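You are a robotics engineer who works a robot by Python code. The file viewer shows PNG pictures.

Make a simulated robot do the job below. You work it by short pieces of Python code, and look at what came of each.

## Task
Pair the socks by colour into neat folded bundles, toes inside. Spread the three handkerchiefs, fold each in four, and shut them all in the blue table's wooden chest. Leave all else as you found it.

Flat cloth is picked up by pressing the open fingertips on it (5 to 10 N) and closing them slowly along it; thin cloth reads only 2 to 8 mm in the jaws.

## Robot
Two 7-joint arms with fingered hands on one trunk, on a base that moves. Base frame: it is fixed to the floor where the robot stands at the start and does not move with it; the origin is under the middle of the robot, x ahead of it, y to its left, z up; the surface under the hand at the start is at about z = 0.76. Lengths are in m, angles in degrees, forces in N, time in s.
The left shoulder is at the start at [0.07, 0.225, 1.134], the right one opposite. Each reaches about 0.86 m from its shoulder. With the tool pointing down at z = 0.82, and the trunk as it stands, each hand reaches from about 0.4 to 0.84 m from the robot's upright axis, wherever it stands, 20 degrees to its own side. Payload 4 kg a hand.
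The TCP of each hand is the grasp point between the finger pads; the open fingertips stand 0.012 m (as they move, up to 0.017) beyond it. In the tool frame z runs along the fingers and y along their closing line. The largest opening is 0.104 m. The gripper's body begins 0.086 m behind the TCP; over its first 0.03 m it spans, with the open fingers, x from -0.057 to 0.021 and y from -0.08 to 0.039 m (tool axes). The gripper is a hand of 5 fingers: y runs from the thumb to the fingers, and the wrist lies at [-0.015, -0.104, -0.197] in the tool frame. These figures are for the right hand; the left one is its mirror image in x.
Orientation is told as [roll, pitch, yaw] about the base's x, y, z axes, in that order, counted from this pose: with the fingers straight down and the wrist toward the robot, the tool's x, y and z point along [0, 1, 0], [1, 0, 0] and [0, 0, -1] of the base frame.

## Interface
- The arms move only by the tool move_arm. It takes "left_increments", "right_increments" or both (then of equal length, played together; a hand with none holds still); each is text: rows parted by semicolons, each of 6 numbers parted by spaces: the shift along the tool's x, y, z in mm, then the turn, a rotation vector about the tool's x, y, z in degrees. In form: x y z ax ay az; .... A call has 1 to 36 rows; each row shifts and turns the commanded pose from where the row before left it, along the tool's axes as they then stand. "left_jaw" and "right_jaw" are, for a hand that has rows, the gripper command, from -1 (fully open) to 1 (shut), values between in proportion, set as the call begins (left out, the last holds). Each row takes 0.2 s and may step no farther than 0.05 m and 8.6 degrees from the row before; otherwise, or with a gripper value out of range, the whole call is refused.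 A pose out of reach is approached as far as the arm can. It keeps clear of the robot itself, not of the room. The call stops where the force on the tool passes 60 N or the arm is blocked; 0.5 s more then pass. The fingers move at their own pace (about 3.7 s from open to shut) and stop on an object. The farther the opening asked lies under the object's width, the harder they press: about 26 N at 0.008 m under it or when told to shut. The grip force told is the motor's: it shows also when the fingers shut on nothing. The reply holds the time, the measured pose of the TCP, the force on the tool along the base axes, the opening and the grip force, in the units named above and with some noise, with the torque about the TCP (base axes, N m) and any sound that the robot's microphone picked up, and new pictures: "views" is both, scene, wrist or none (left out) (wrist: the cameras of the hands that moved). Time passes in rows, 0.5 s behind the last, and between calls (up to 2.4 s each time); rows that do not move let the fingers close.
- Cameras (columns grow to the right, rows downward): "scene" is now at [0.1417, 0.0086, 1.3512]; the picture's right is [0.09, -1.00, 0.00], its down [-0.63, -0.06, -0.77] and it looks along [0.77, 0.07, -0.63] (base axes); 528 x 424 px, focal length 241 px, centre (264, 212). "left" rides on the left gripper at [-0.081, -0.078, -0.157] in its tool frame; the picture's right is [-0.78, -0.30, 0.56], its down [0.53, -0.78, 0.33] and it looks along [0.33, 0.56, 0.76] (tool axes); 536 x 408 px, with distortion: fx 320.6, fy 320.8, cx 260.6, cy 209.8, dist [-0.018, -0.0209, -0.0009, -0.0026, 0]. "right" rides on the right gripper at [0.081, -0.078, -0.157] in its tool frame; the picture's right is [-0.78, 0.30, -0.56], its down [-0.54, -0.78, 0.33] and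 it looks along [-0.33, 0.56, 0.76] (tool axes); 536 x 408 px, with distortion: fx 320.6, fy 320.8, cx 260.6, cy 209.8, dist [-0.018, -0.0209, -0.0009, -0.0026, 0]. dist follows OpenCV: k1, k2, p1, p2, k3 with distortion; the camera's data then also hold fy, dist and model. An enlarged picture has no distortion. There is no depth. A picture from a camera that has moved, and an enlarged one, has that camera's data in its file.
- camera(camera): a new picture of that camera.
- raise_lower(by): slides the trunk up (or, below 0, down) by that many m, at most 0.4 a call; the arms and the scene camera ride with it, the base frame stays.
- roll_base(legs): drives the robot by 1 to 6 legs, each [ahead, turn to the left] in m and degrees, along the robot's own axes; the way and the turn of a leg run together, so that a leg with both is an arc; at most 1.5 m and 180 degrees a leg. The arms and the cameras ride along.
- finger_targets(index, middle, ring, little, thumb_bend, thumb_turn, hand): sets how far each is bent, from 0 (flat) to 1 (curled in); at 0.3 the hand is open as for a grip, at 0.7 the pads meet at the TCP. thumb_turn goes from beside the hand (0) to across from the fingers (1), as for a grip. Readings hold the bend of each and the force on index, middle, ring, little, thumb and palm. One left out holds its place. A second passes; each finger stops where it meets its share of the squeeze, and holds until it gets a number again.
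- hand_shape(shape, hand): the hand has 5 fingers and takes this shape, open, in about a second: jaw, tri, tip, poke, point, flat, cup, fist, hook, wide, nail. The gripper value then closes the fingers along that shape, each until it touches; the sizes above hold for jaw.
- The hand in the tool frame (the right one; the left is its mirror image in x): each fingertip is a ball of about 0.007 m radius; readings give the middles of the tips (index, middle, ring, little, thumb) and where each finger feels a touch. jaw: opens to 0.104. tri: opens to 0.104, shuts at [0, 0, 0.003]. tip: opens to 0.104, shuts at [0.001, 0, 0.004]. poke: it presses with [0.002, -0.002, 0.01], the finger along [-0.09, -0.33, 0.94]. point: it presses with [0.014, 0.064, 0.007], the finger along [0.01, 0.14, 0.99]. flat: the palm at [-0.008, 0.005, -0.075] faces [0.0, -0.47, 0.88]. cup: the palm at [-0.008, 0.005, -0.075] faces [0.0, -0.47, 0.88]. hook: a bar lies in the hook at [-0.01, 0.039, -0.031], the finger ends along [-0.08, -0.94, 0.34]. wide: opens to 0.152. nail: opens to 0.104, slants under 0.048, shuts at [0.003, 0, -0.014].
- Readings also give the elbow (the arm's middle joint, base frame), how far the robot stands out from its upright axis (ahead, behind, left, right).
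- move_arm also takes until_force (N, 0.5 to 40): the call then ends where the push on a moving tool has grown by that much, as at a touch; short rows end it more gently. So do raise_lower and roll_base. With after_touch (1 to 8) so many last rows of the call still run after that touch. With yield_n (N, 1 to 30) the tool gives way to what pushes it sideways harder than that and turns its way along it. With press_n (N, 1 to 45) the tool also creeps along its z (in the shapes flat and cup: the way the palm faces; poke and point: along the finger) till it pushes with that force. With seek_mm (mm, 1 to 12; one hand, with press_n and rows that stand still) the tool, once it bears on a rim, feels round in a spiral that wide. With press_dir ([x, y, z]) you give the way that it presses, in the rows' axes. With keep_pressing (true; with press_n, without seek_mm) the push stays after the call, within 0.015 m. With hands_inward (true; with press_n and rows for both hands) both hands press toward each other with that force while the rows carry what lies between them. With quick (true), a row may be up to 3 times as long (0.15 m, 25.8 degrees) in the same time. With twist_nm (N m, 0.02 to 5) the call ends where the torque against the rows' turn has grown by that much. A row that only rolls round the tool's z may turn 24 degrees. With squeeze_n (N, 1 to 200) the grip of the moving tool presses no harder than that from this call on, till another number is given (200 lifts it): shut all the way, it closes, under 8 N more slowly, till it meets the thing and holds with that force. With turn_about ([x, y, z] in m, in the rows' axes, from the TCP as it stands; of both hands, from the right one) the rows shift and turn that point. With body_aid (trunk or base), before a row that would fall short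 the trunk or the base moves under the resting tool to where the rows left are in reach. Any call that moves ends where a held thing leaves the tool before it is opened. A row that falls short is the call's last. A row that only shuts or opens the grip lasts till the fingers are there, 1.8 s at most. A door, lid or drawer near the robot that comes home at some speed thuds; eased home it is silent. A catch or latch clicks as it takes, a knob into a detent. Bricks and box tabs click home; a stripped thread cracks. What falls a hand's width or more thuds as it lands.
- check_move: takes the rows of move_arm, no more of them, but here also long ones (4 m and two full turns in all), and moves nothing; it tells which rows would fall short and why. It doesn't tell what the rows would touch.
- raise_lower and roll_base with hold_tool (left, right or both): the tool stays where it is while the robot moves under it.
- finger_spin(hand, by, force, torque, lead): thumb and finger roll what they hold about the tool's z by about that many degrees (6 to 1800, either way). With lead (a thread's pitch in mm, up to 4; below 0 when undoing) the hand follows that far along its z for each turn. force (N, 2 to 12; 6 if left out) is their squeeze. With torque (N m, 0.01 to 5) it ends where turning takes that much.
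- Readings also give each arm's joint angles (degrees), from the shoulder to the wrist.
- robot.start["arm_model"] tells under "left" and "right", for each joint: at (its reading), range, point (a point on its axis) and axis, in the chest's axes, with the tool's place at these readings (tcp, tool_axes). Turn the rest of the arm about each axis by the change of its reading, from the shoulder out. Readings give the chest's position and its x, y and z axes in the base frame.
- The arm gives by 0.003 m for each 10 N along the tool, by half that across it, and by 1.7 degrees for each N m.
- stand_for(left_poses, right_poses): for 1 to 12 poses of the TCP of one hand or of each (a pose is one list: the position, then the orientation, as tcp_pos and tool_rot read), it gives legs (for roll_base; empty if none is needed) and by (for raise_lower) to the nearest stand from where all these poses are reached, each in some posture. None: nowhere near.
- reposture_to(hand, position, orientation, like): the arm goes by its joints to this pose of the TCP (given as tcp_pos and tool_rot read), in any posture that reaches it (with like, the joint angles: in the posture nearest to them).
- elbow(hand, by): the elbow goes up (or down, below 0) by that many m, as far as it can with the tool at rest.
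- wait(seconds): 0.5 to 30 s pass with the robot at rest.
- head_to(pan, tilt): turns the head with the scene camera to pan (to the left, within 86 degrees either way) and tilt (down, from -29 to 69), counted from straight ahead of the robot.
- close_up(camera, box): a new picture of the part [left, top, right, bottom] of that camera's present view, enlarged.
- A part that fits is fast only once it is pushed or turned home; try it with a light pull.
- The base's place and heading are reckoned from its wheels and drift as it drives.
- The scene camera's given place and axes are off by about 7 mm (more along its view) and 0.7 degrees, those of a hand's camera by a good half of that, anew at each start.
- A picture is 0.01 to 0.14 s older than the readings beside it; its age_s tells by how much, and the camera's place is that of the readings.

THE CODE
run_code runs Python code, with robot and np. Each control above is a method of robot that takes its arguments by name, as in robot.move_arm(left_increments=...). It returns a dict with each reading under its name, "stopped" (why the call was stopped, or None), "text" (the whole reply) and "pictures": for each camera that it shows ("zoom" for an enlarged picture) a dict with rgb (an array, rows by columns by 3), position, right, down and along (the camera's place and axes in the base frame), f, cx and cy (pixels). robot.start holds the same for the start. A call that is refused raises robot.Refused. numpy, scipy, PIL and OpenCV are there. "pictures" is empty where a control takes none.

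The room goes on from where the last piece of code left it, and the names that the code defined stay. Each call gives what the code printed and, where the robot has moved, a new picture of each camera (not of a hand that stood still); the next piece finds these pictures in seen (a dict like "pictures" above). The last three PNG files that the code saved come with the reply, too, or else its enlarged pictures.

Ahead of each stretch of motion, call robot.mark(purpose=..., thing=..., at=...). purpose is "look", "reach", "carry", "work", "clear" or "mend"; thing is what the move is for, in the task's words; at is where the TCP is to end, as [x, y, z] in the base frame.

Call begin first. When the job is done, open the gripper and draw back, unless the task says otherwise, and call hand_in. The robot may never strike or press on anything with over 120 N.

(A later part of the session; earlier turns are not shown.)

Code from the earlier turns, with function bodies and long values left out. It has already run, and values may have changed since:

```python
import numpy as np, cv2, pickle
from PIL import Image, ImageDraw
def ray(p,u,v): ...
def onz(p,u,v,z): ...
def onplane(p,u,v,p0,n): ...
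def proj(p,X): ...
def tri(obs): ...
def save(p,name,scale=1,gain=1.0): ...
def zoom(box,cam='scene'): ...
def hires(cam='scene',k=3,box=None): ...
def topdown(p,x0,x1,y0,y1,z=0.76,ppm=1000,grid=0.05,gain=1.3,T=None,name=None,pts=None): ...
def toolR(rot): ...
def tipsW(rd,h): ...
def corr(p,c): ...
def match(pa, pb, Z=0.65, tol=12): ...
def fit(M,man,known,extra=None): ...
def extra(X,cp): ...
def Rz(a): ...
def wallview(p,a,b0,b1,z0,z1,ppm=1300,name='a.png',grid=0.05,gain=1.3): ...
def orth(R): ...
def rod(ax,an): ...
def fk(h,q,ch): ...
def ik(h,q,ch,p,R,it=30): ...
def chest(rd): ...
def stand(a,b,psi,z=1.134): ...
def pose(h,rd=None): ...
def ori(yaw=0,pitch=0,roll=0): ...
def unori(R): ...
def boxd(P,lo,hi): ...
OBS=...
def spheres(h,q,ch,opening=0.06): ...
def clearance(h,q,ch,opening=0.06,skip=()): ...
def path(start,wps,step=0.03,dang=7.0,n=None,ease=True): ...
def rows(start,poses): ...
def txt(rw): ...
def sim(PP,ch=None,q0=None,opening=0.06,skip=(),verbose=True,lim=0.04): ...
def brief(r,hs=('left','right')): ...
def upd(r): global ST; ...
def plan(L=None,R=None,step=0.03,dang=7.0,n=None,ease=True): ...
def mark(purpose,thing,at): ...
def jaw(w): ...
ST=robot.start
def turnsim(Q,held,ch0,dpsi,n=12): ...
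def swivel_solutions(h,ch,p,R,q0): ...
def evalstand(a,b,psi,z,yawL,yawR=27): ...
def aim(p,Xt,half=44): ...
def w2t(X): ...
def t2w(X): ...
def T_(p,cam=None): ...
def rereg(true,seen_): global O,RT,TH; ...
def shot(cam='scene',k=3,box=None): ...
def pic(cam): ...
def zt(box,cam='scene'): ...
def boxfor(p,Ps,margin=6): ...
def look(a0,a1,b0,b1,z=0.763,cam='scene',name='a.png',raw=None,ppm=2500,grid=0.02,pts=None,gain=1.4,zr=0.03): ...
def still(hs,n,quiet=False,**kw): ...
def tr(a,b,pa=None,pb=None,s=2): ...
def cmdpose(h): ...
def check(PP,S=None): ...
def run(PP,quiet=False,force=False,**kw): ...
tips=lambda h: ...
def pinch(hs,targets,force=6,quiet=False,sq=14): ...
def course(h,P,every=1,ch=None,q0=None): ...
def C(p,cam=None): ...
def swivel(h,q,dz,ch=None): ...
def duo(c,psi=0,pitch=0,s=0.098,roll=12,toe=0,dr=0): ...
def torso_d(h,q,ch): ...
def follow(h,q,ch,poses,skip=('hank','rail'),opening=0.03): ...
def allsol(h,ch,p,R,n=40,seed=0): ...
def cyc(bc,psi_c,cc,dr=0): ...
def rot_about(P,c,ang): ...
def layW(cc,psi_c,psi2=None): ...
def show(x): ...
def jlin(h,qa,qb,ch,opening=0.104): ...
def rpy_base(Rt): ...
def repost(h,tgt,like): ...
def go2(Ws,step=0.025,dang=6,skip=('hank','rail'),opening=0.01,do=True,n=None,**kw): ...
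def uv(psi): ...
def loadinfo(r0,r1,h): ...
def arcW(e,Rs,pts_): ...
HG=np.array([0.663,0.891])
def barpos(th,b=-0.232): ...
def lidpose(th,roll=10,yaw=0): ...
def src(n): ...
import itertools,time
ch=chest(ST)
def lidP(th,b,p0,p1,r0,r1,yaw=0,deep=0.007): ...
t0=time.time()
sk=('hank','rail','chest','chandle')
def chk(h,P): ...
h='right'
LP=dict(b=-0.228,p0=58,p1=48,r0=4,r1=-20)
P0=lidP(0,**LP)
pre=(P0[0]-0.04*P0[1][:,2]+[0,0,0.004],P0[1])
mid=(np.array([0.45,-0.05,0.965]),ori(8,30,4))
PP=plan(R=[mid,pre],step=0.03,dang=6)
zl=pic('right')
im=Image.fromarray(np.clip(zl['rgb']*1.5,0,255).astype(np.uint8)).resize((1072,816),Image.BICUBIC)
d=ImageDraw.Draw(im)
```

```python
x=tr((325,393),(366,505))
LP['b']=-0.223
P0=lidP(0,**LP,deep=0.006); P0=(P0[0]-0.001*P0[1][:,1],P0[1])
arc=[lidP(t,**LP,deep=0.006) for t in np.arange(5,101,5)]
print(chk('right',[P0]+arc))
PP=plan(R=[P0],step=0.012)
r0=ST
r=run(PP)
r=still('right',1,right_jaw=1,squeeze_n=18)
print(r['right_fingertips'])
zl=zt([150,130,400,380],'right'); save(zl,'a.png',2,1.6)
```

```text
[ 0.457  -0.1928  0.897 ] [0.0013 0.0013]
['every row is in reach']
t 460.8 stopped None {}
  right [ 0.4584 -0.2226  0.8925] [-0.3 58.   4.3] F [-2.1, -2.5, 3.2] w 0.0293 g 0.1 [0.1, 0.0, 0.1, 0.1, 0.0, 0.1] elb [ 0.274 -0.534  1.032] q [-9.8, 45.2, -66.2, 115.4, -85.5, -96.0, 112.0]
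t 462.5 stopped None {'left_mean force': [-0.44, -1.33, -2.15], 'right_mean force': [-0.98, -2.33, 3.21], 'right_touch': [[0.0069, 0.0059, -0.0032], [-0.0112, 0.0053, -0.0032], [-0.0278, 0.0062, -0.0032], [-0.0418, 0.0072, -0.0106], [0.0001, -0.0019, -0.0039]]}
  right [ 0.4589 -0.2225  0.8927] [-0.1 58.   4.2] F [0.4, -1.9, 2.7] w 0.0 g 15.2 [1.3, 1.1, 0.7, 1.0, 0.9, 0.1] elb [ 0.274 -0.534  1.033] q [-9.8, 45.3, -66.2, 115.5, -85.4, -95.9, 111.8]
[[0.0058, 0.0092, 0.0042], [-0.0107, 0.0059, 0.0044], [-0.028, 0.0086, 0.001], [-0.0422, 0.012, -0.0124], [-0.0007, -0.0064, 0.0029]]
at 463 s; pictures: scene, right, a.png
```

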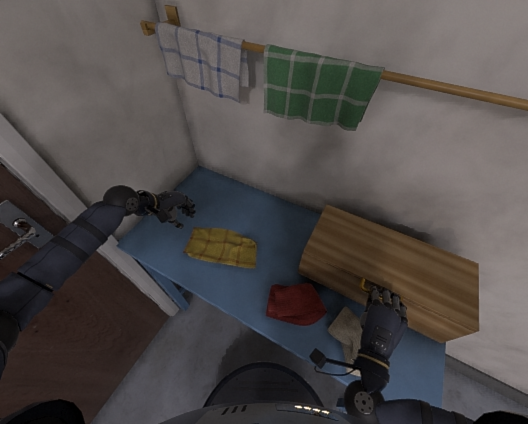

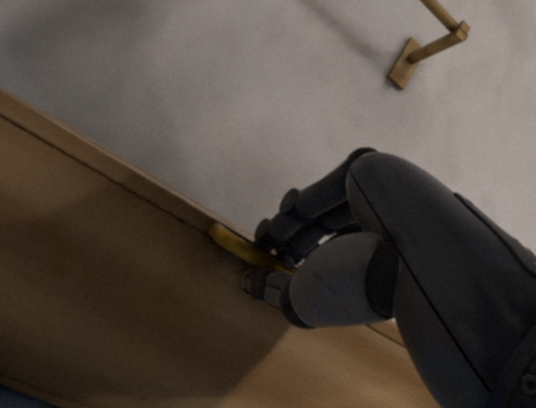

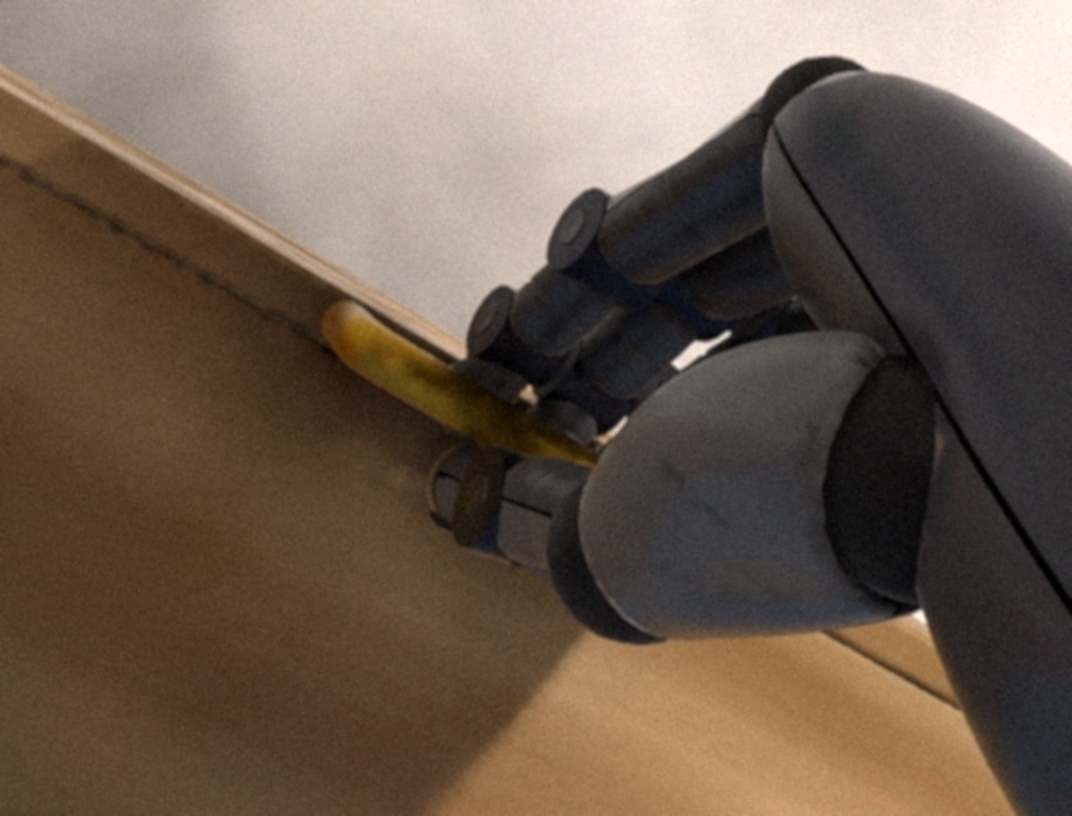

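```python
BAR=np.array([0.4555,0.897])
def lidG(th):
    p,R=lidP(th,**LP,deep=0.005); return (p-0.002*R[:,1],R)
print(lidG(0)[0],pose('right')[0])
mark('work','chest lid',lidG(97)[0])
r=run({'right':[lidG(t) for t in [1.5,4,8,12,16,20,24,28,32,36,40]]},until_force=22)
print(r.get('right_touch'),r['right_fingertips']); print([l for l in r['text'].split('\n') if 'sound' in l or 'hear' in l])
zs=look(0.46,0.70,-0.46,0.0,z=0.89,name=None,zr=0.15)
im=Image.fromarray(np.clip(zs['rgb']*1.5,0,255).astype(np.uint8)); im=im.resize((im.width*2,im.height*2),Image.BICUBIC); d=ImageDraw.Draw(im)
def lidpt(th,s,t_,b):
    t=np.radians(th); d_=np.array([-s,t_]); return np.array([HG[0]+d_[0]*np.cos(t)+d_[1]*np.sin(t),b,HG[1]-d_[0]*np.sin(t)+d_[1]*np.cos(t)])
for b in(-0.031,-0.4446):
    for s_,t_ in[(0.1815,0),(0.1815,0.013),(0,0.013)]:
        u,v=proj(zs,lidpt(40,s_,t_,b))*2; d.ellipse([u-3,v-3,u+3,v+3],outline=(0,255,255))
im.save('a.png')
```

```text
[ 0.4587 -0.2227  0.8927] [ 0.4589 -0.2225  0.8927]
t 468.8 stopped None {'right_touch': [[0.005, 0.007, -0.0106], None, [-0.0275, 0.0049, -0.0051], [-0.0416, 0.0061, -0.0093], None]}
  right [ 0.5122 -0.2235  1.0214] [ 0.2 53.8 -5.6] F [1.2, -1.3, -5.4] w 0.0 g 17.9 [0.8, 0.1, 2.6, 0.7, 0.0, 0.0] elb [ 0.312 -0.529  1.043] q [-2.1, 48.3, -55.9, 139.8, -68.9, -99.6, 81.0]
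[[0.005, 0.007, -0.0106], None, [-0.0275, 0.0049, -0.0051], [-0.0416, 0.0061, -0.0093], None] [[0.004, 0.0045, 0.0042], [-0.0104, 0.001, 0.0032], [-0.0271, 0.0082, 0.0001], [-0.0421, 0.0095, -0.0123], [0.0001, -0.0031, 0.0009]]
[]
at 469 s; pictures: scene, right, a.png
```

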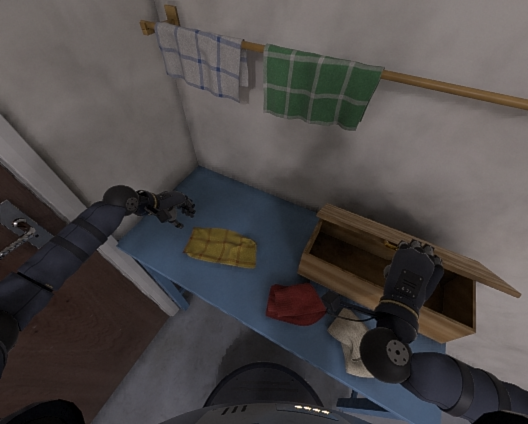

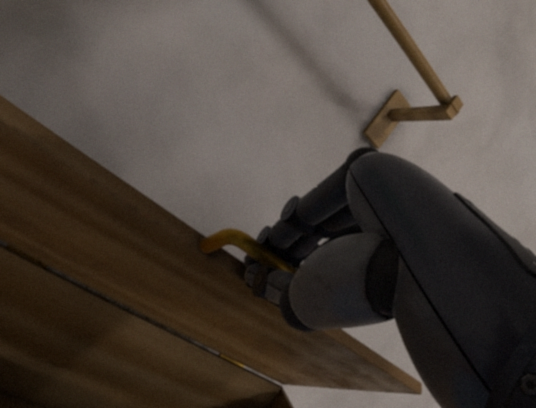

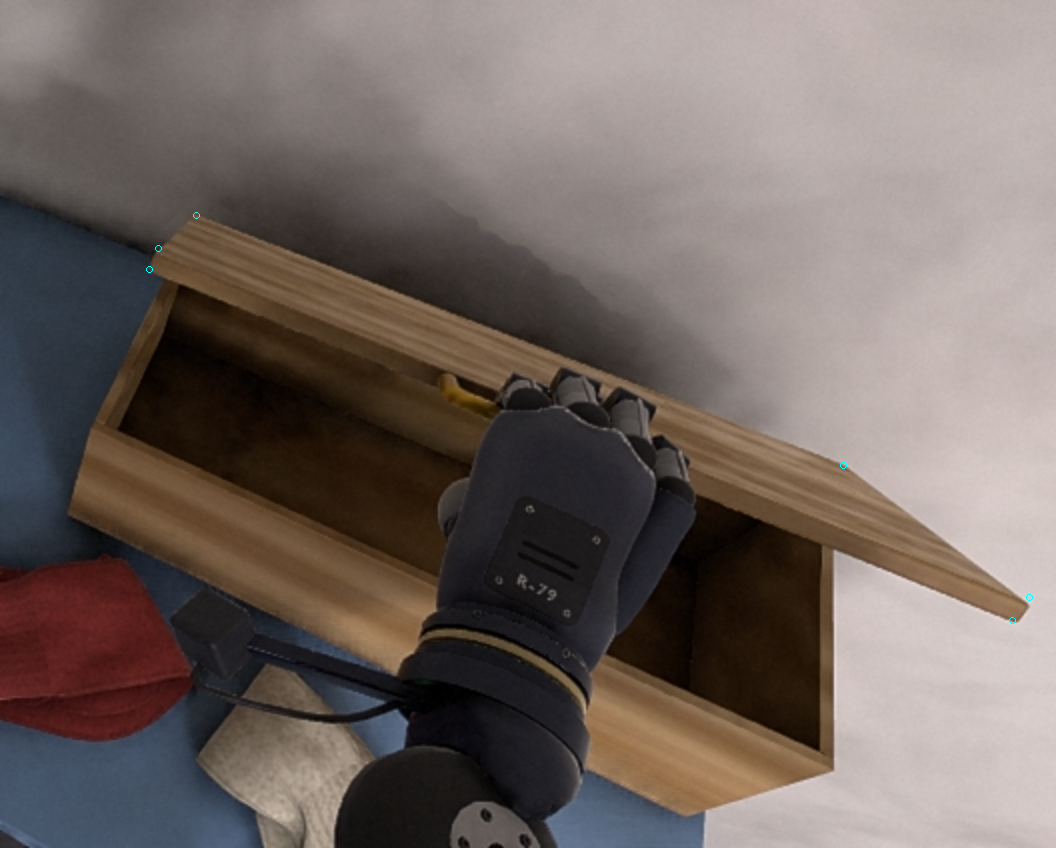

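```python
P=[lidG(t) for t in [43,47,52,57,62,67,72,77,82,86,90,93,95]]
r=run({'right':P},until_force=16)
print(r.get('right_touch'),r['right_fingertips']); print([l for l in r['text'].split('\n') if 'sound' in l or 'hear' in l])
def lidpic(th):
    global zs
    zs=look(0.46,0.72,-0.46,0.0,z=0.80,name=None,zr=0.3)
    im=Image.fromarray(np.clip(zs['rgb']*1.5,0,255).astype(np.uint8)); im=im.resize((im.width*2,im.height*2),Image.BICUBIC); d=ImageDraw.Draw(im)
    for b in(-0.031,-0.4446):
        for s_,t_ in[(0.1815,0),(0.1815,0.013),(0,0)]:
            u,v=proj(zs,lidpt(th,s_,t_,b))*2; d.ellipse([u-3,v-3,u+3,v+3],outline=(0,255,255))
    im.save('a.png')
lidpic(95)
```

```text
t 477.2 stopped None {'right_touch': [None, None, [-0.0298, 0.0038, -0.0019], None, None]}
  right [ 0.6897 -0.2255  1.0928] [ -0.2  49.  -18.7] F [-3.1, -3.0, -1.3] w 0.0 g 18.4 [0.1, 0.0, 2.8, 0.0, 0.0, 0.1] elb [ 0.396 -0.46   1.047] q [21.7, 41.9, -34.6, 123.5, -38.4, -92.9, 58.0]
[None, None, [-0.0298, 0.0038, -0.0019], None, None] [[0.0051, 0.0051, 0.0042], [-0.0104, 0.001, 0.0032], [-0.0285, 0.0092, 0.0007], [-0.0421, 0.01, -0.0133], [0.0001, -0.0031, 0.0009]]
[]
at 477 s; pictures: scene, right, a.png
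```

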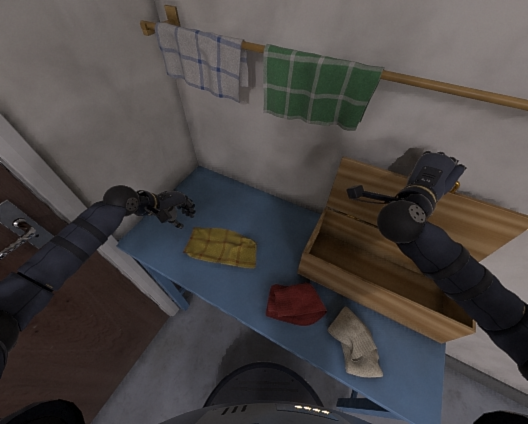

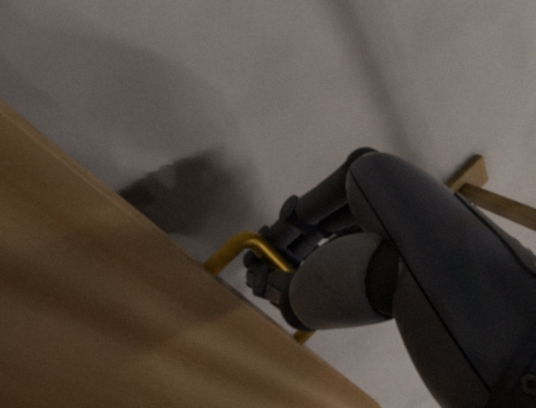

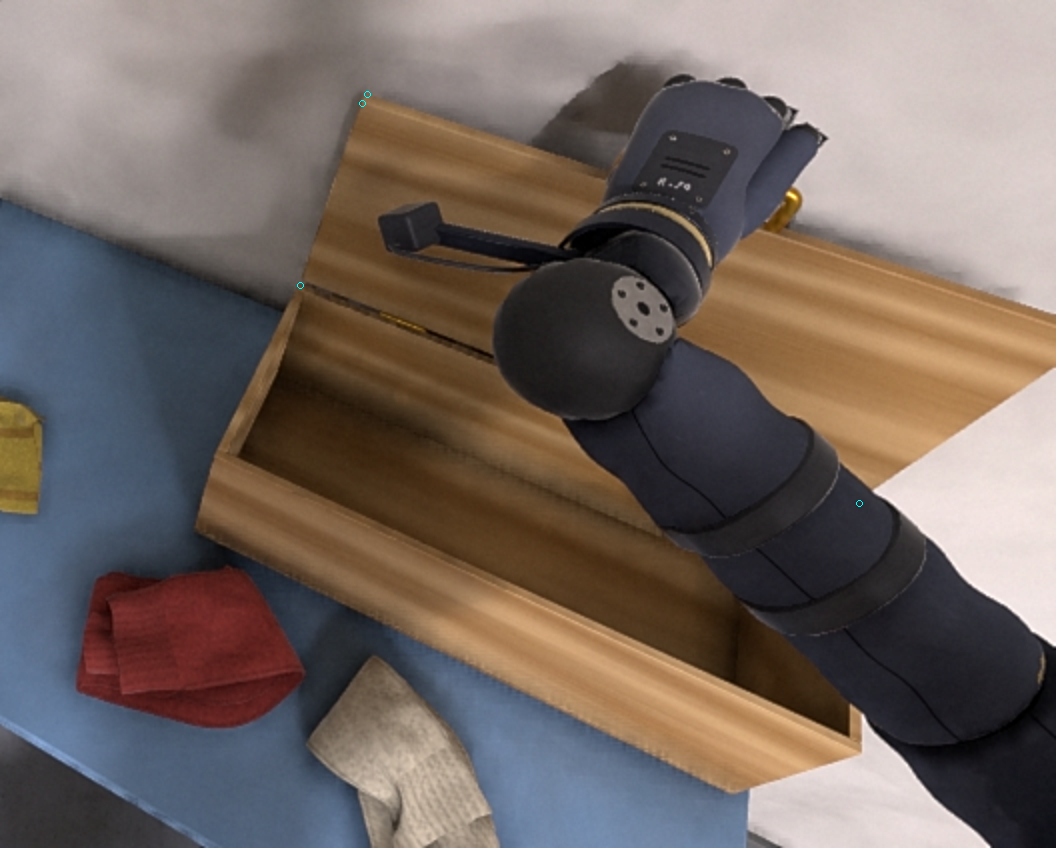

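```python
P=[lidG(t) for t in [96,97,98,99,100,101,102]]
x=follow('right',np.radians(ST['right_joint angles']),chest(ST),P,skip=sk,opening=0.0); print(show(x))
r=run({'right':P},until_force=7)
print(r.get('right_touch'),r['right_fingertips']); print([l for l in r['text'].split('\n') if 'sound' in l or 'hear' in l])
p_=pose('right')[0]; print([(t,np.linalg.norm(lidG(t)[0]-p_).round(4)) for t in range(95,103)])
lidpic(100)
```

```text
({'err': 0.0, 'margin': 21, 'jm': (4, 0), 'cl': (0.008, 'wall', 'tip', 6), 'torso': 0.176}, array([ 25.,  41., -34., 118., -37., -91.,  57.]))
t 479.0 stopped None {'right_touch': [None, None, [-0.0286, 0.0022, -0.0041], None, [0.0015, -0.0053, -0.019]]}
  right [ 0.714  -0.2247  1.0883] [  0.   47.8 -20.6] F [-2.5, -3.5, -0.4] w 0.0 g 18.1 [0.0, 0.1, 1.1, 0.0, 1.5, 0.1] elb [ 0.404 -0.45   1.047] q [24.3, 40.5, -34.2, 118.1, -37.0, -90.9, 56.9]
[None, None, [-0.0286, 0.0022, -0.0041], None, [0.0015, -0.0053, -0.019]] [[0.0051, 0.0051, 0.0042], [-0.0104, 0.001, 0.0032], [-0.0277, 0.0059, -0.0004], [-0.0421, 0.01, -0.0133], [0.0001, -0.0031, 0.0009]]
[]
[(95, np.float64(0.0251)), (96, np.float64(0.0215)), (97, np.float64(0.0179)), (98, np.float64(0.0143)), (99, np.float64(0.0107)), (100, np.float64(0.0071)), (101, np.float64(0.0035)), (102, np.float64(0.0003))]
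at 479 s; pictures: scene, right, a.png
```

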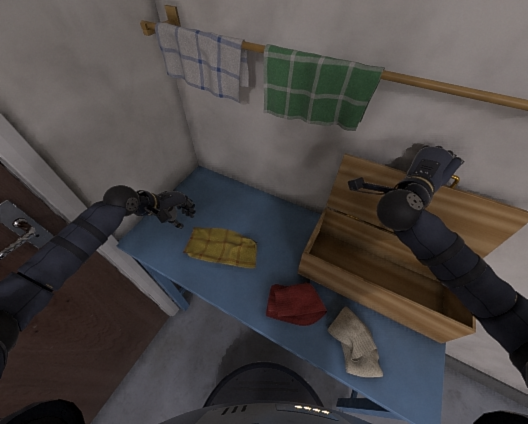

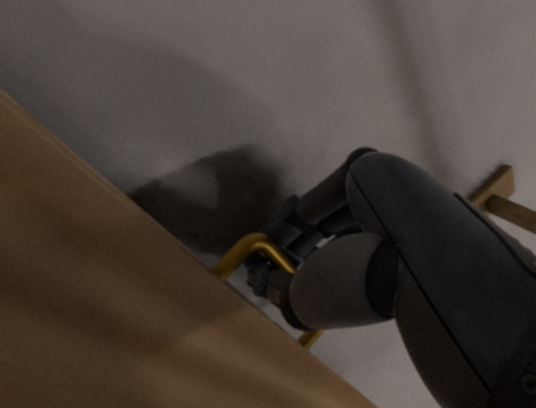

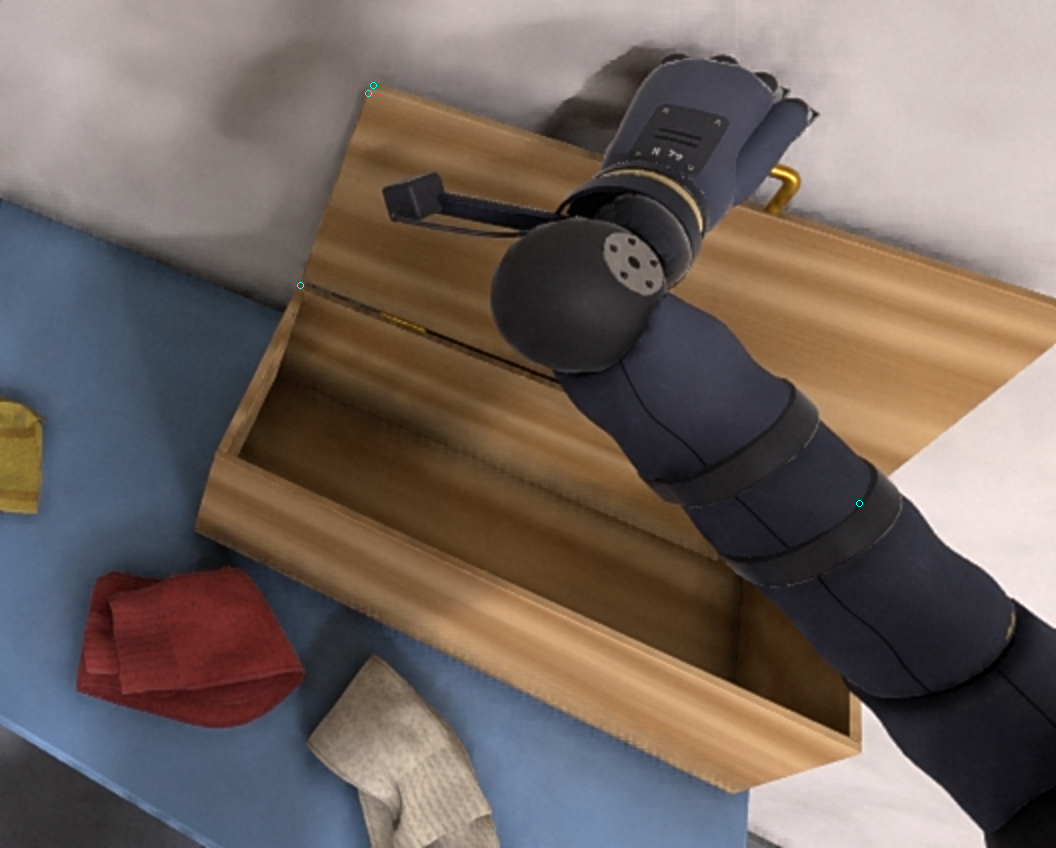

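```python
zs=look(0.33,0.55,0.05,0.39,z=0.766,name='a.png',raw='b.png',ppm=3000)
zc=look(0.46,0.68,-0.46,-0.01,z=0.775,name='c.png',ppm=2200,zr=0.12)
```

```text
at 479 s; pictures: a.png, b.png, c.png
```

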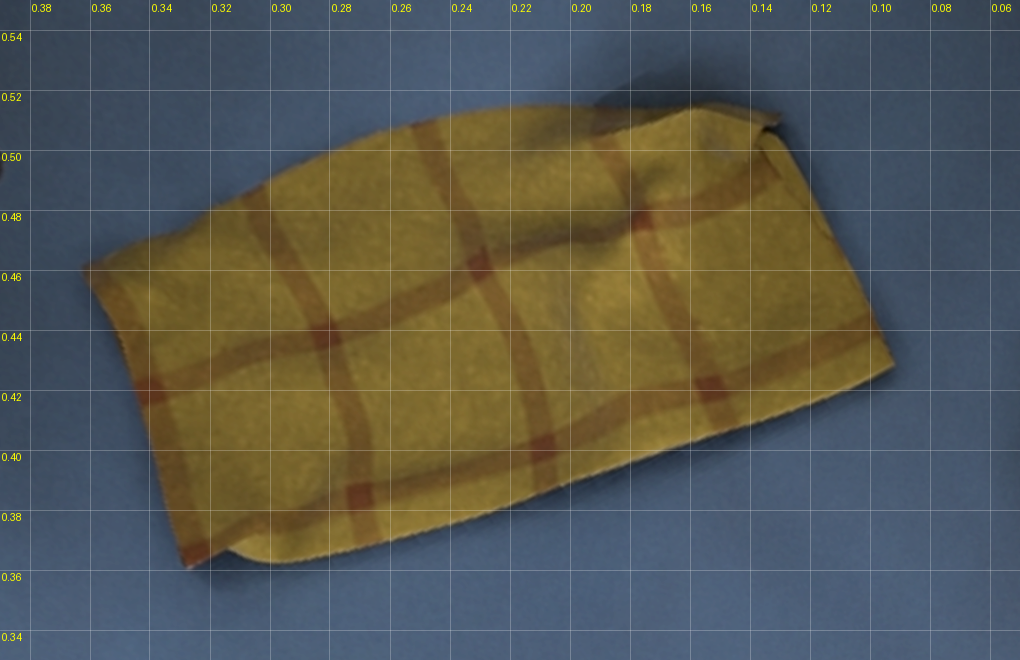

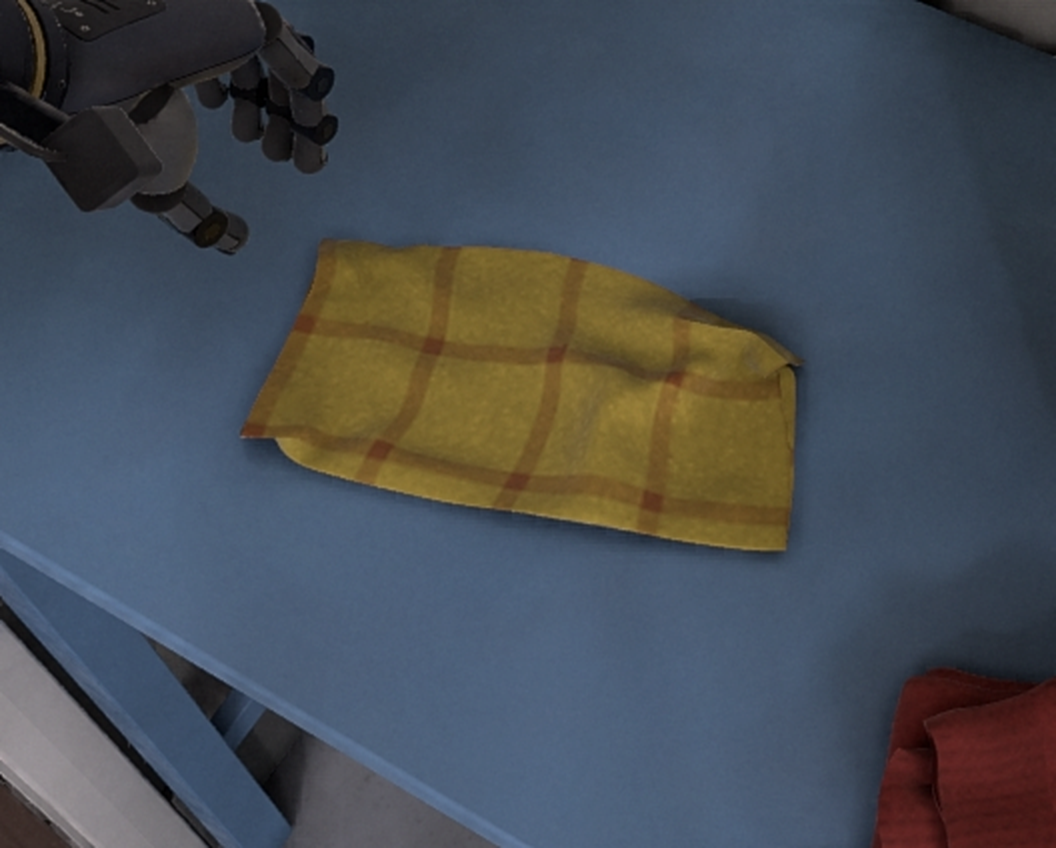

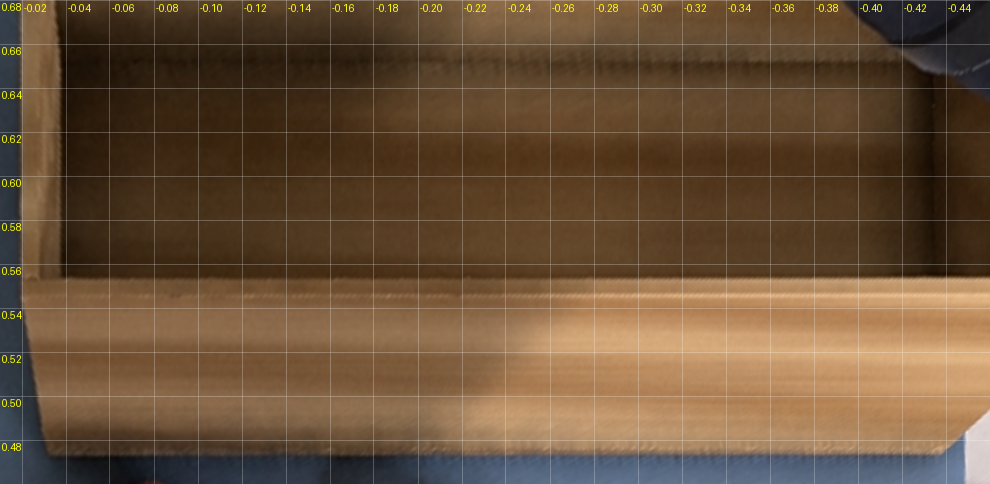

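```python
OBS_closed=dict(OBS)
for k in('chest','chandle','hank'): OBS.pop(k,None)
OBS.update({'cfront':([0.4815,-0.4446,0.76],[0.490,-0.031,0.891]),'cback':([0.654,-0.4446,0.76],[0.663,-0.031,0.891]),
 'cleft':([0.4815,-0.040,0.76],[0.663,-0.031,0.891]),'cright':([0.4815,-0.4446,0.76],[0.663,-0.436,0.891]),
 'lid1':([0.663,-0.4446,0.891],[0.69,-0.031,0.94]),'lid2':([0.671,-0.4446,0.94],[0.70,-0.031,0.985]),'lid3':([0.679,-0.4446,0.985],[0.705,-0.031,1.03]),'lid4':([0.687,-0.4446,1.03],[0.71,-0.031,1.072]),
 'hank':([0.62,-0.045,1.155],[0.68,0.46,1.3])})
LID_GRIP=pose('right')
ch=chest(ST); q0=np.radians(ST['right_joint angles'])
p_,R_=pose('right')
back=(p_-0.05*R_[:,2],R_)
YP=np.array([0.4447,0.228,0.775]); YR=ori(105.5,-1,0)
W=[back,(np.array([0.56,-0.10,1.04]),ori(35,25,-8)),(np.array([0.47,0.13,0.90]),ori(88,5,0)),(YP+[0,0,0.035],YR)]
PA=path(pose('right'),W,0.035,6.5)
x=follow('right',q0,ch,PA,skip=('rail',),opening=0.05); print(len(PA),show(x)); print(chk('right',PA))
sim({'right':PA},opening=0.05,skip=('rail',))
q1=x['Q'][-1]
def layin(bc,pitch=12,roll=3,a=0.572,zf=0.785):
    return [(np.array([a,bc+0.125,1.02]),ori(90,0,0)),(np.array([a,bc+0.115,0.895]),ori(90,pitch*0.4,roll)),(np.array([a,bc+0.07,0.84]),ori(90,pitch*0.8,roll)),(np.array([a,bc,zf]),ori(90,pitch,roll))]
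for bc in(-0.33,-0.27,-0.2):
  for pitch,roll in[(10,3),(18,5),(25,7)]:
    W2=[(YP+[0,0,0.0],YR),(YP+[0,0,0.14],YR),(np.array([0.52,0.06,1.02]),ori(96,0,0))]+layin(bc,pitch,roll)
    PB=path((YP+[0,0,0.035],YR),W2,0.03,6)
    y=follow('right',q1,ch,PB,skip=('rail',),opening=0.01); print(bc,pitch,roll,len(PB),show(y))
    print('    ',{k:(round(float(d_),3),n_) for k,(d_,n_) in clearance('right',y['Q'][-1],ch,0.01).items() if d_<0.03})
```

```text
23 ({'err': 0.0001, 'margin': 4, 'jm': (4, 7), 'cl': (0.001, 'lid4', 'tip', 0), 'torso': 0.102}, array([ 50.,  -6., -66.,  49.,  64., -51., -38.]))
['every row is in reach']
right n 23 err 0.0001 q [ 50.  -6. -66.  49.  64. -51. -38.] elbow [ 0.403 -0.158  1.07 ] max b -0.158 {'wall': (0.004, 'tip', 0), 'lid4': (0.001, 'tip', 0)}
-0.33 10 3 33 ({'err': 0.0002, 'margin': 14, 'jm': (2, 1), 'cl': (-0.005, 'cright', 'wrist', 32), 'torso': 0.093}, array([  2.,  65., -31.,  77., 125., -52., -96.]))
     {'cfront': (0.018, 'cam'), 'cback': (0.019, 'palm'), 'cright': (-0.005, 'wrist')}
-0.33 18 5 33 ({'err': 0.0002, 'margin': 14, 'jm': (2, 1), 'cl': (-0.023, 'cright', 'wrist', 32), 'torso': 0.093}, array([   2.,   60.,  -27.,   69.,  132.,  -61., -104.]))
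     {'cfront': (0.009, 'cam'), 'cback': (0.016, 'palm'), 'cright': (-0.023, 'wrist'), 'lid1': (0.027, 'wrist')}
-0.33 25 7 33 ({'err': 0.0002, 'margin': 14, 'jm': (2, 1), 'cl': (-0.03, 'cright', 'wrist', 31), 'torso': 0.093}, array([   4.,   56.,  -26.,   60.,  136.,  -71., -109.]))
     {'table': (0.028, 'thumb'), 'cfront': (0.011, 'cam'), 'cback': (0.013, 'palm'), 'cright': (-0.025, 'wrist'), 'lid1': (0.023, 'wrist')}
-0.27 10 3 31 ({'err': 0.0002, 'margin': 14, 'jm': (2, 1), 'cl': (0.018, 'cfront', 'cam', 30), 'torso': 0.093}, array([  7.,  60., -33.,  81., 115., -49., -85.]))
     {'cfront': (0.018, 'cam'), 'cback': (0.019, 'palm'), 'lid1': (0.029, 'fore')}
-0.27 18 5 31 ({'err': 0.0002, 'margin': 14, 'jm': (2, 1), 'cl': (0.006, 'cfront', 'cam', 30), 'torso': 0.093}, array([  5.,  56., -28.,  74., 124., -57., -95.]))
     {'cfront': (0.006, 'cam'), 'cback': (0.016, 'palm'), 'cright': (0.008, 'fore'), 'lid1': (0.019, 'fore'), 'lid2': (0.027, 'fore')}
-0.27 25 7 31 ({'err': 0.0002, 'margin': 14, 'jm': (2, 1), 'cl': (-0.014, 'cright', 'fore', 30), 'torso': 0.093}, array([   6.,   52.,  -25.,   66.,  129.,  -65., -102.]))
     {'table': (0.028, 'thumb'), 'cfront': (-0.002, 'cam'), 'cback': (0.01, 'fore'), 'cright': (-0.014, 'fore'), 'lid1': (0.012, 'fore'), 'lid2': (0.024, 'fore')}
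-0.2 10 3 29 ({'err': 0.0001, 'margin': 14, 'jm': (2, 1), 'cl': (0.018, 'cfront', 'cam', 28), 'torso': 0.093}, array([ 14.,  54., -38.,  83., 105., -47., -74.]))
     {'cfront': (0.018, 'cam'), 'cback': (0.019, 'palm'), 'lid1': (0.029, 'fore')}
-0.2 18 5 29 ({'err': 0.0001, 'margin': 14, 'jm': (2, 1), 'cl': (0.006, 'cfront', 'cam', 28), 'torso': 0.093}, array([ 11.,  50., -31.,  77., 115., -53., -86.]))
     {'cfront': (0.006, 'cam'), 'cback': (0.016, 'palm'), 'lid1': (0.019, 'fore'), 'lid2': (0.027, 'fore')}
-0.2 25 7 29 ({'err': 0.0002, 'margin': 14, 'jm': (2, 1), 'cl': (-0.002, 'cfront', 'cam', 28), 'torso': 0.093}, array([ 10.,  46., -27.,  70., 121., -60., -94.]))
     {'table': (0.028, 'thumb'), 'cfront': (-0.002, 'cam'), 'cback': (0.01, 'fore'), 'cright': (0.02, 'fore'), 'lid1': (0.012, 'fore'), 'lid2': (0.024, 'fore')}
at 479 s; pictures: scene
```

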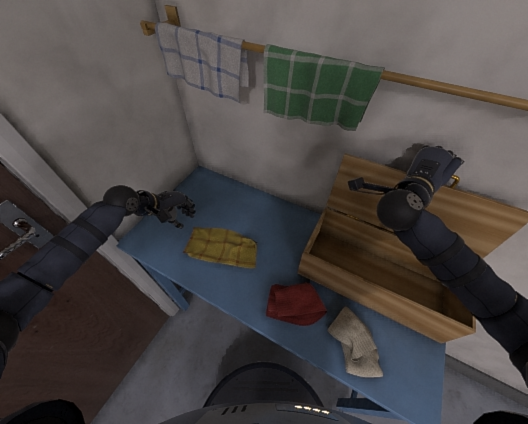

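```python
p_,R_=cmdpose('right')
mark('clear','chest handle',p_-0.05*R_[:,2])
P=[(p_-d*R_[:,2],R_) for d in(0.004,0.007,0.008,0.009,0.014,0.026,0.045)]
r=run({'right':P},right_jaw=jaw(0.027),squeeze_n=10)
print([l for l in r['text'].split('\n') if 'sound' in l or 'hear' in l])
lidpic(100)
```

```text
t 480.8 stopped None {}
  right [ 0.6827 -0.2082  1.1165] [  0.1  47.5 -20.8] F [-0.5, -1.7, 1.7] w 0.0285 g 0.0 [0.1, 0.0, 0.0, 0.1, 0.1, 0.1] elb [ 0.412 -0.432  1.046] q [27.3, 38.2, -36.2, 124.0, -37.9, -98.2, 50.9]
[]
at 481 s; pictures: scene, right, a.png
```

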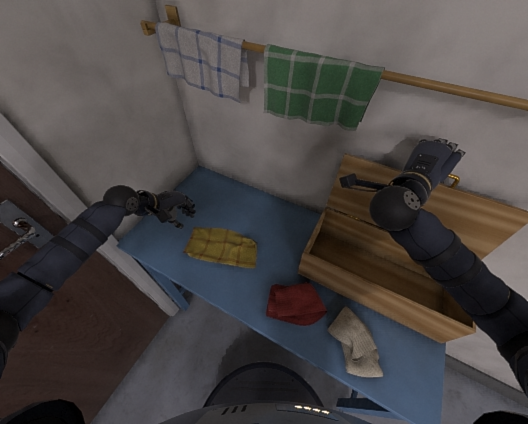

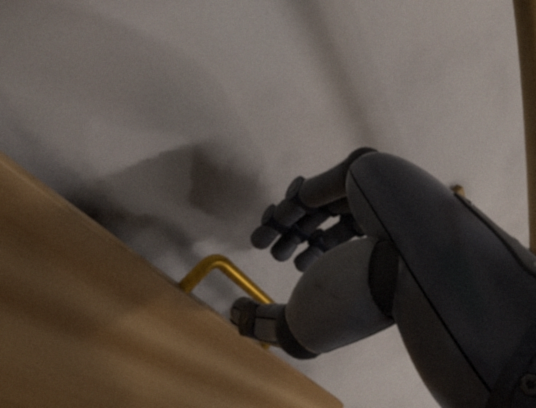

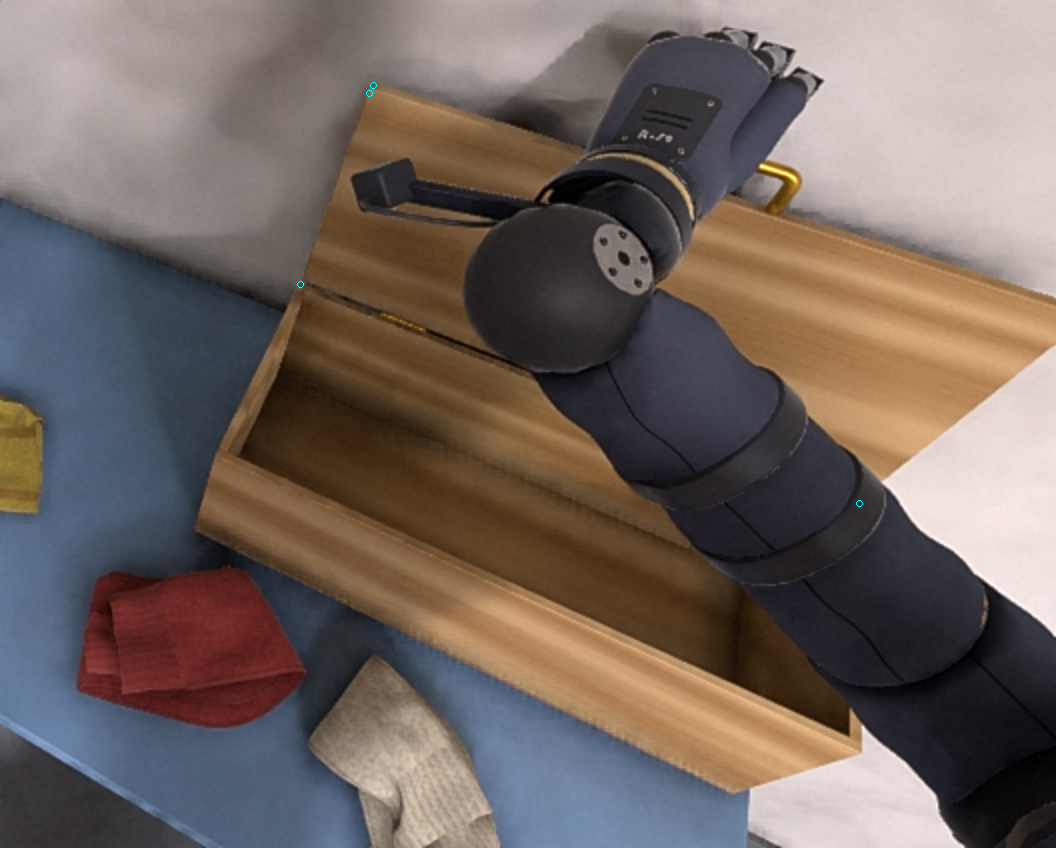

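```python
W=[(np.array([0.615,-0.16,1.11]),ori(12,40,-16)),(np.array([0.55,-0.04,1.02]),ori(45,22,-8)),(np.array([0.47,0.14,0.90]),ori(90,5,0)),(YP+[0,0,0.03],YR)]
PP=plan(R=W,step=0.035,dang=6.5)
sim({'right':PP['right'],'left':[pose('left')]*len(PP['right'])},opening=0.04,skip=('rail',))
mark('reach','yellow handkerchief',YP)
r=run(PP,right_jaw=jaw(0.052))
print(np.round(tips('right'),4))
zl=pic('left'); save(zl,'a.png',2,1.5)
zs=look(0.33,0.55,0.05,0.39,z=0.766,name=None,raw='b.png')
```

```text
right n 22 err 0.0001 q [ 49.  -6. -67.  47.  65. -50. -39.] elbow [ 0.402 -0.157  1.07 ] max b -0.157 {'lid4': (0.036, 'tip', 0)}
left n 22 err 0.0000 q [ 27.  44. -35.  88.  59. -51.  -6.] elbow [0.009 0.333 1.064] max b 0.333 {}
between arms (np.float64(0.041), 'tip', 'fing', 21)
t 485.7 stopped None {}
  right [0.4443 0.2281 0.806 ] [105.4  -1.1   0.1] F [1.1, -1.7, 0.7] w 0.0513 g 0.2 [0.0, 0.0, 0.0, 0.0, 0.0, 0.0] elb [ 0.411 -0.158  1.077] q [51.6, -5.6, -71.5, 48.0, 68.5, -48.4, -36.8]
[[0.429  0.2579 0.8014]
 [0.4466 0.2637 0.8015]
 [0.4623 0.2684 0.8048]
 [0.4756 0.2745 0.8168]
 [0.4532 0.1959 0.8031]]
at 486 s; pictures: scene, right, a.png, b.png
```

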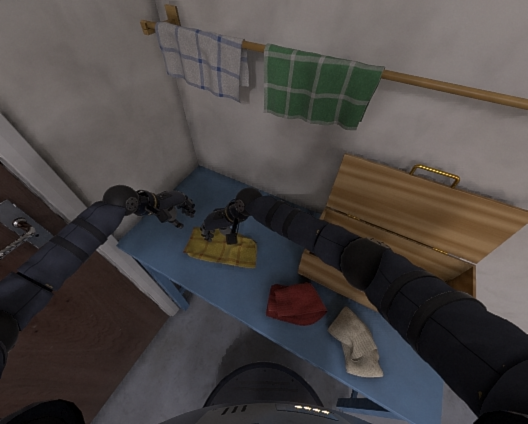

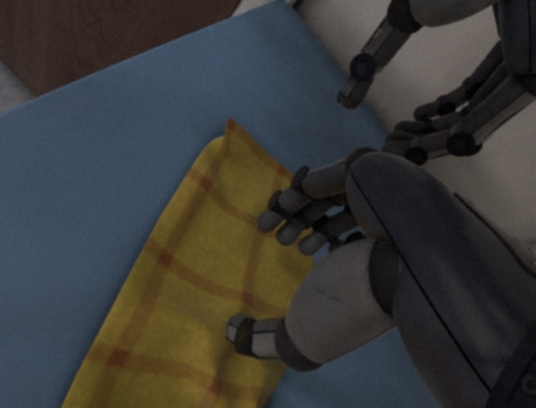

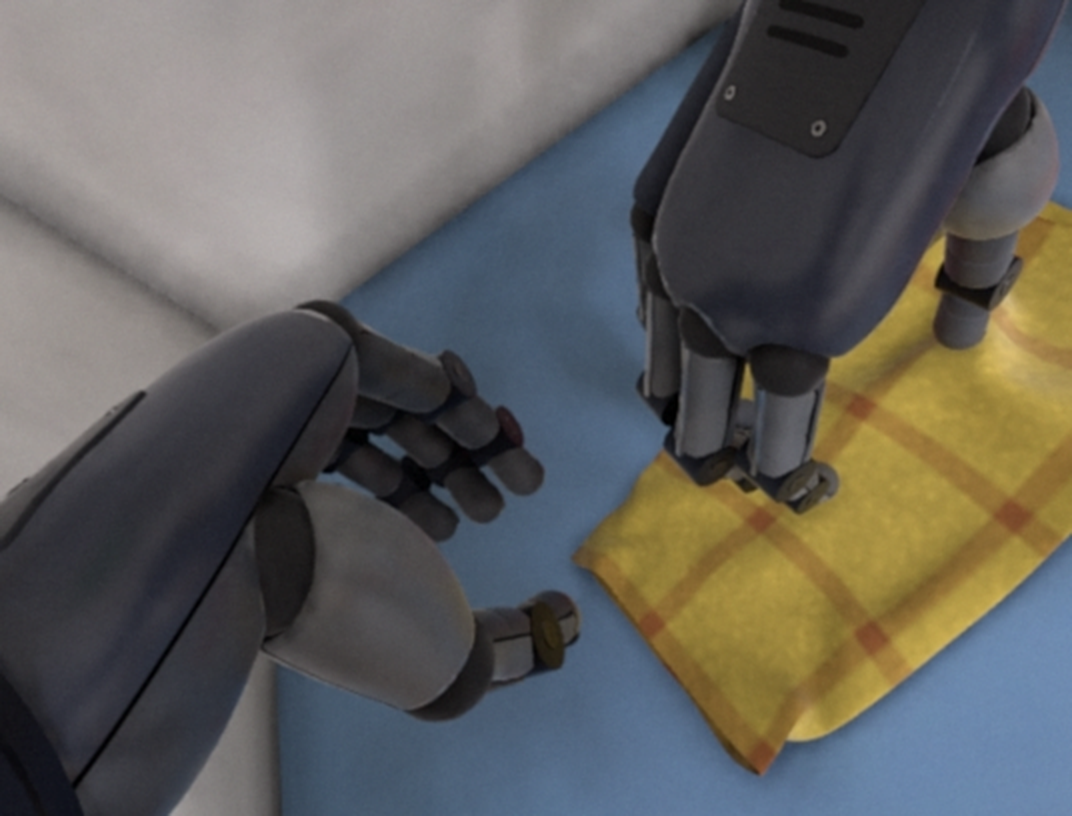

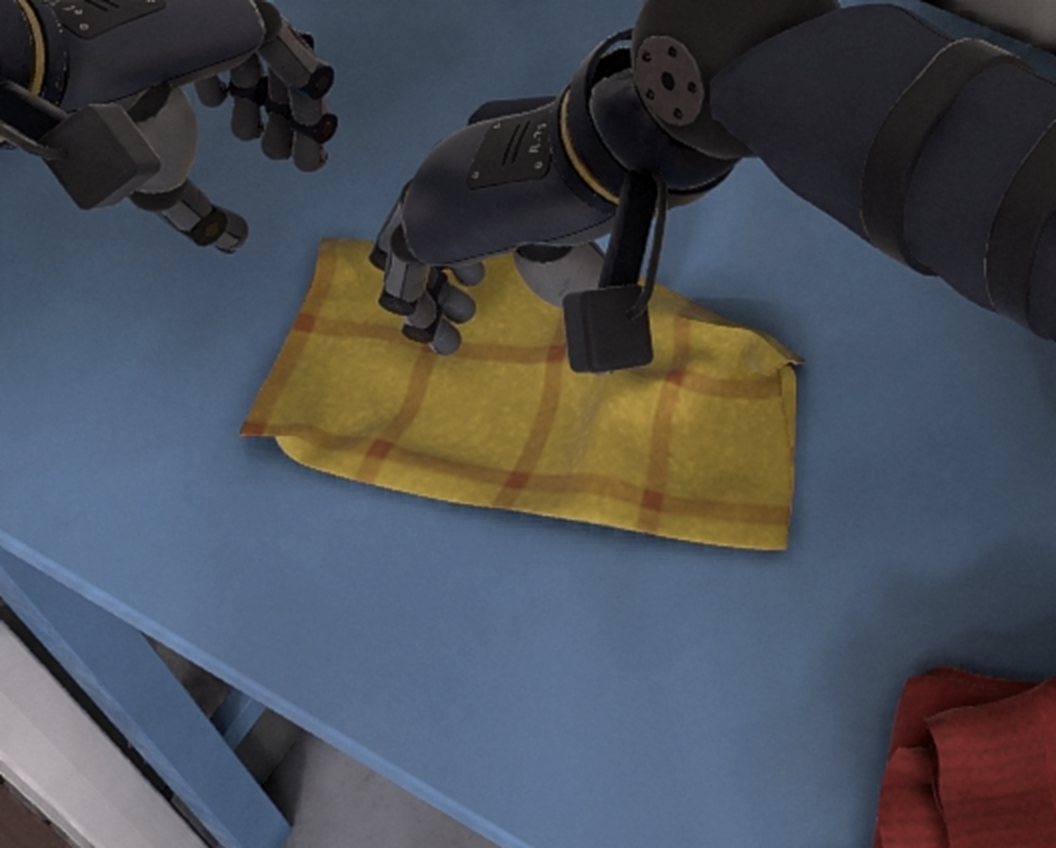

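```python
zr_=pic('right')
T=tips('right')
topdown(zr_,0.35,0.53,0.13,0.37,z=0.766,name='a.png',ppm=3500,grid=0.02,pts=T+[YP],gain=1.6)
topdown(zl,0.35,0.53,0.13,0.37,z=0.766,name='b.png',ppm=3500,grid=0.02,pts=T+[YP],gain=1.3)
```

```text
at 486 s; pictures: a.png, b.png
```

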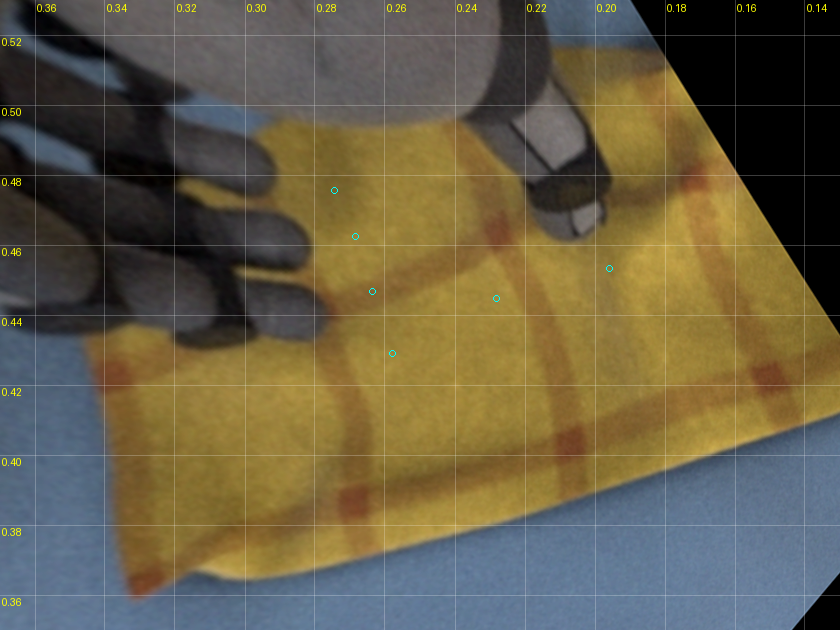

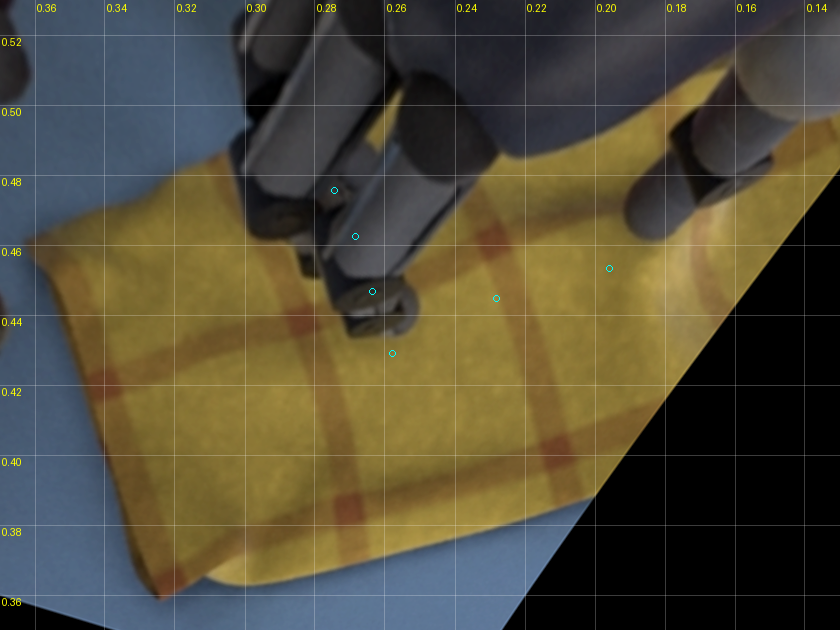

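```python
run(plan(R=[(np.array([0.4447,0.227,0.7765]),YR)],step=0.012),quiet=True)
mark('work','yellow handkerchief',[0.4447,0.227,0.773])
r=still('right',3,press_n=7)
print(r.get('right_touch'))
r=still('right',4,press_n=7,right_jaw=jaw(0.026),squeeze_n=10)
zs=look(0.33,0.55,0.05,0.39,z=0.766,name='a.png',raw='b.png',ppm=3000)
```

```text
t 487.9 stopped None {'left_mean force': [-1.59, 0.96, -2.22], 'right_mean force': [0.76, -1.2, 1.96]}
  right [0.4439 0.2273 0.7718] [105.4  -0.9   0.1] F [1.2, -1.0, 4.1] w 0.0513 g 0.1 [0.1, 0.0, 0.0, 0.1, 0.0, 0.0] elb [ 0.401 -0.146  1.079] q [52.0, -8.1, -77.7, 39.1, 77.7, -42.1, -43.5]
None
t 489.2 stopped stopped in row 3 (right hand): the held thing left the tool; the commanded pose is now the measured one {'left_mean force': [-1.56, 0.9, -2.18], 'right_mean force': [0.89, -0.05, 5.05], 'stopped in row 3 (right hand)': 'the held thing left the tool; the commanded pose is now the measured one'}
  right [0.444  0.2275 0.7708] [105.3  -0.7   0.1] F [0.6, -0.8, 2.4] w 0.0251 g 9.6 [0.1, 0.1, 0.0, 0.0, 0.0, 0.0] elb [ 0.401 -0.145  1.079] q [51.9, -8.3, -77.4, 38.7, 77.8, -42.0, -43.9]
at 489 s; pictures: scene, right, a.png, b.png
```

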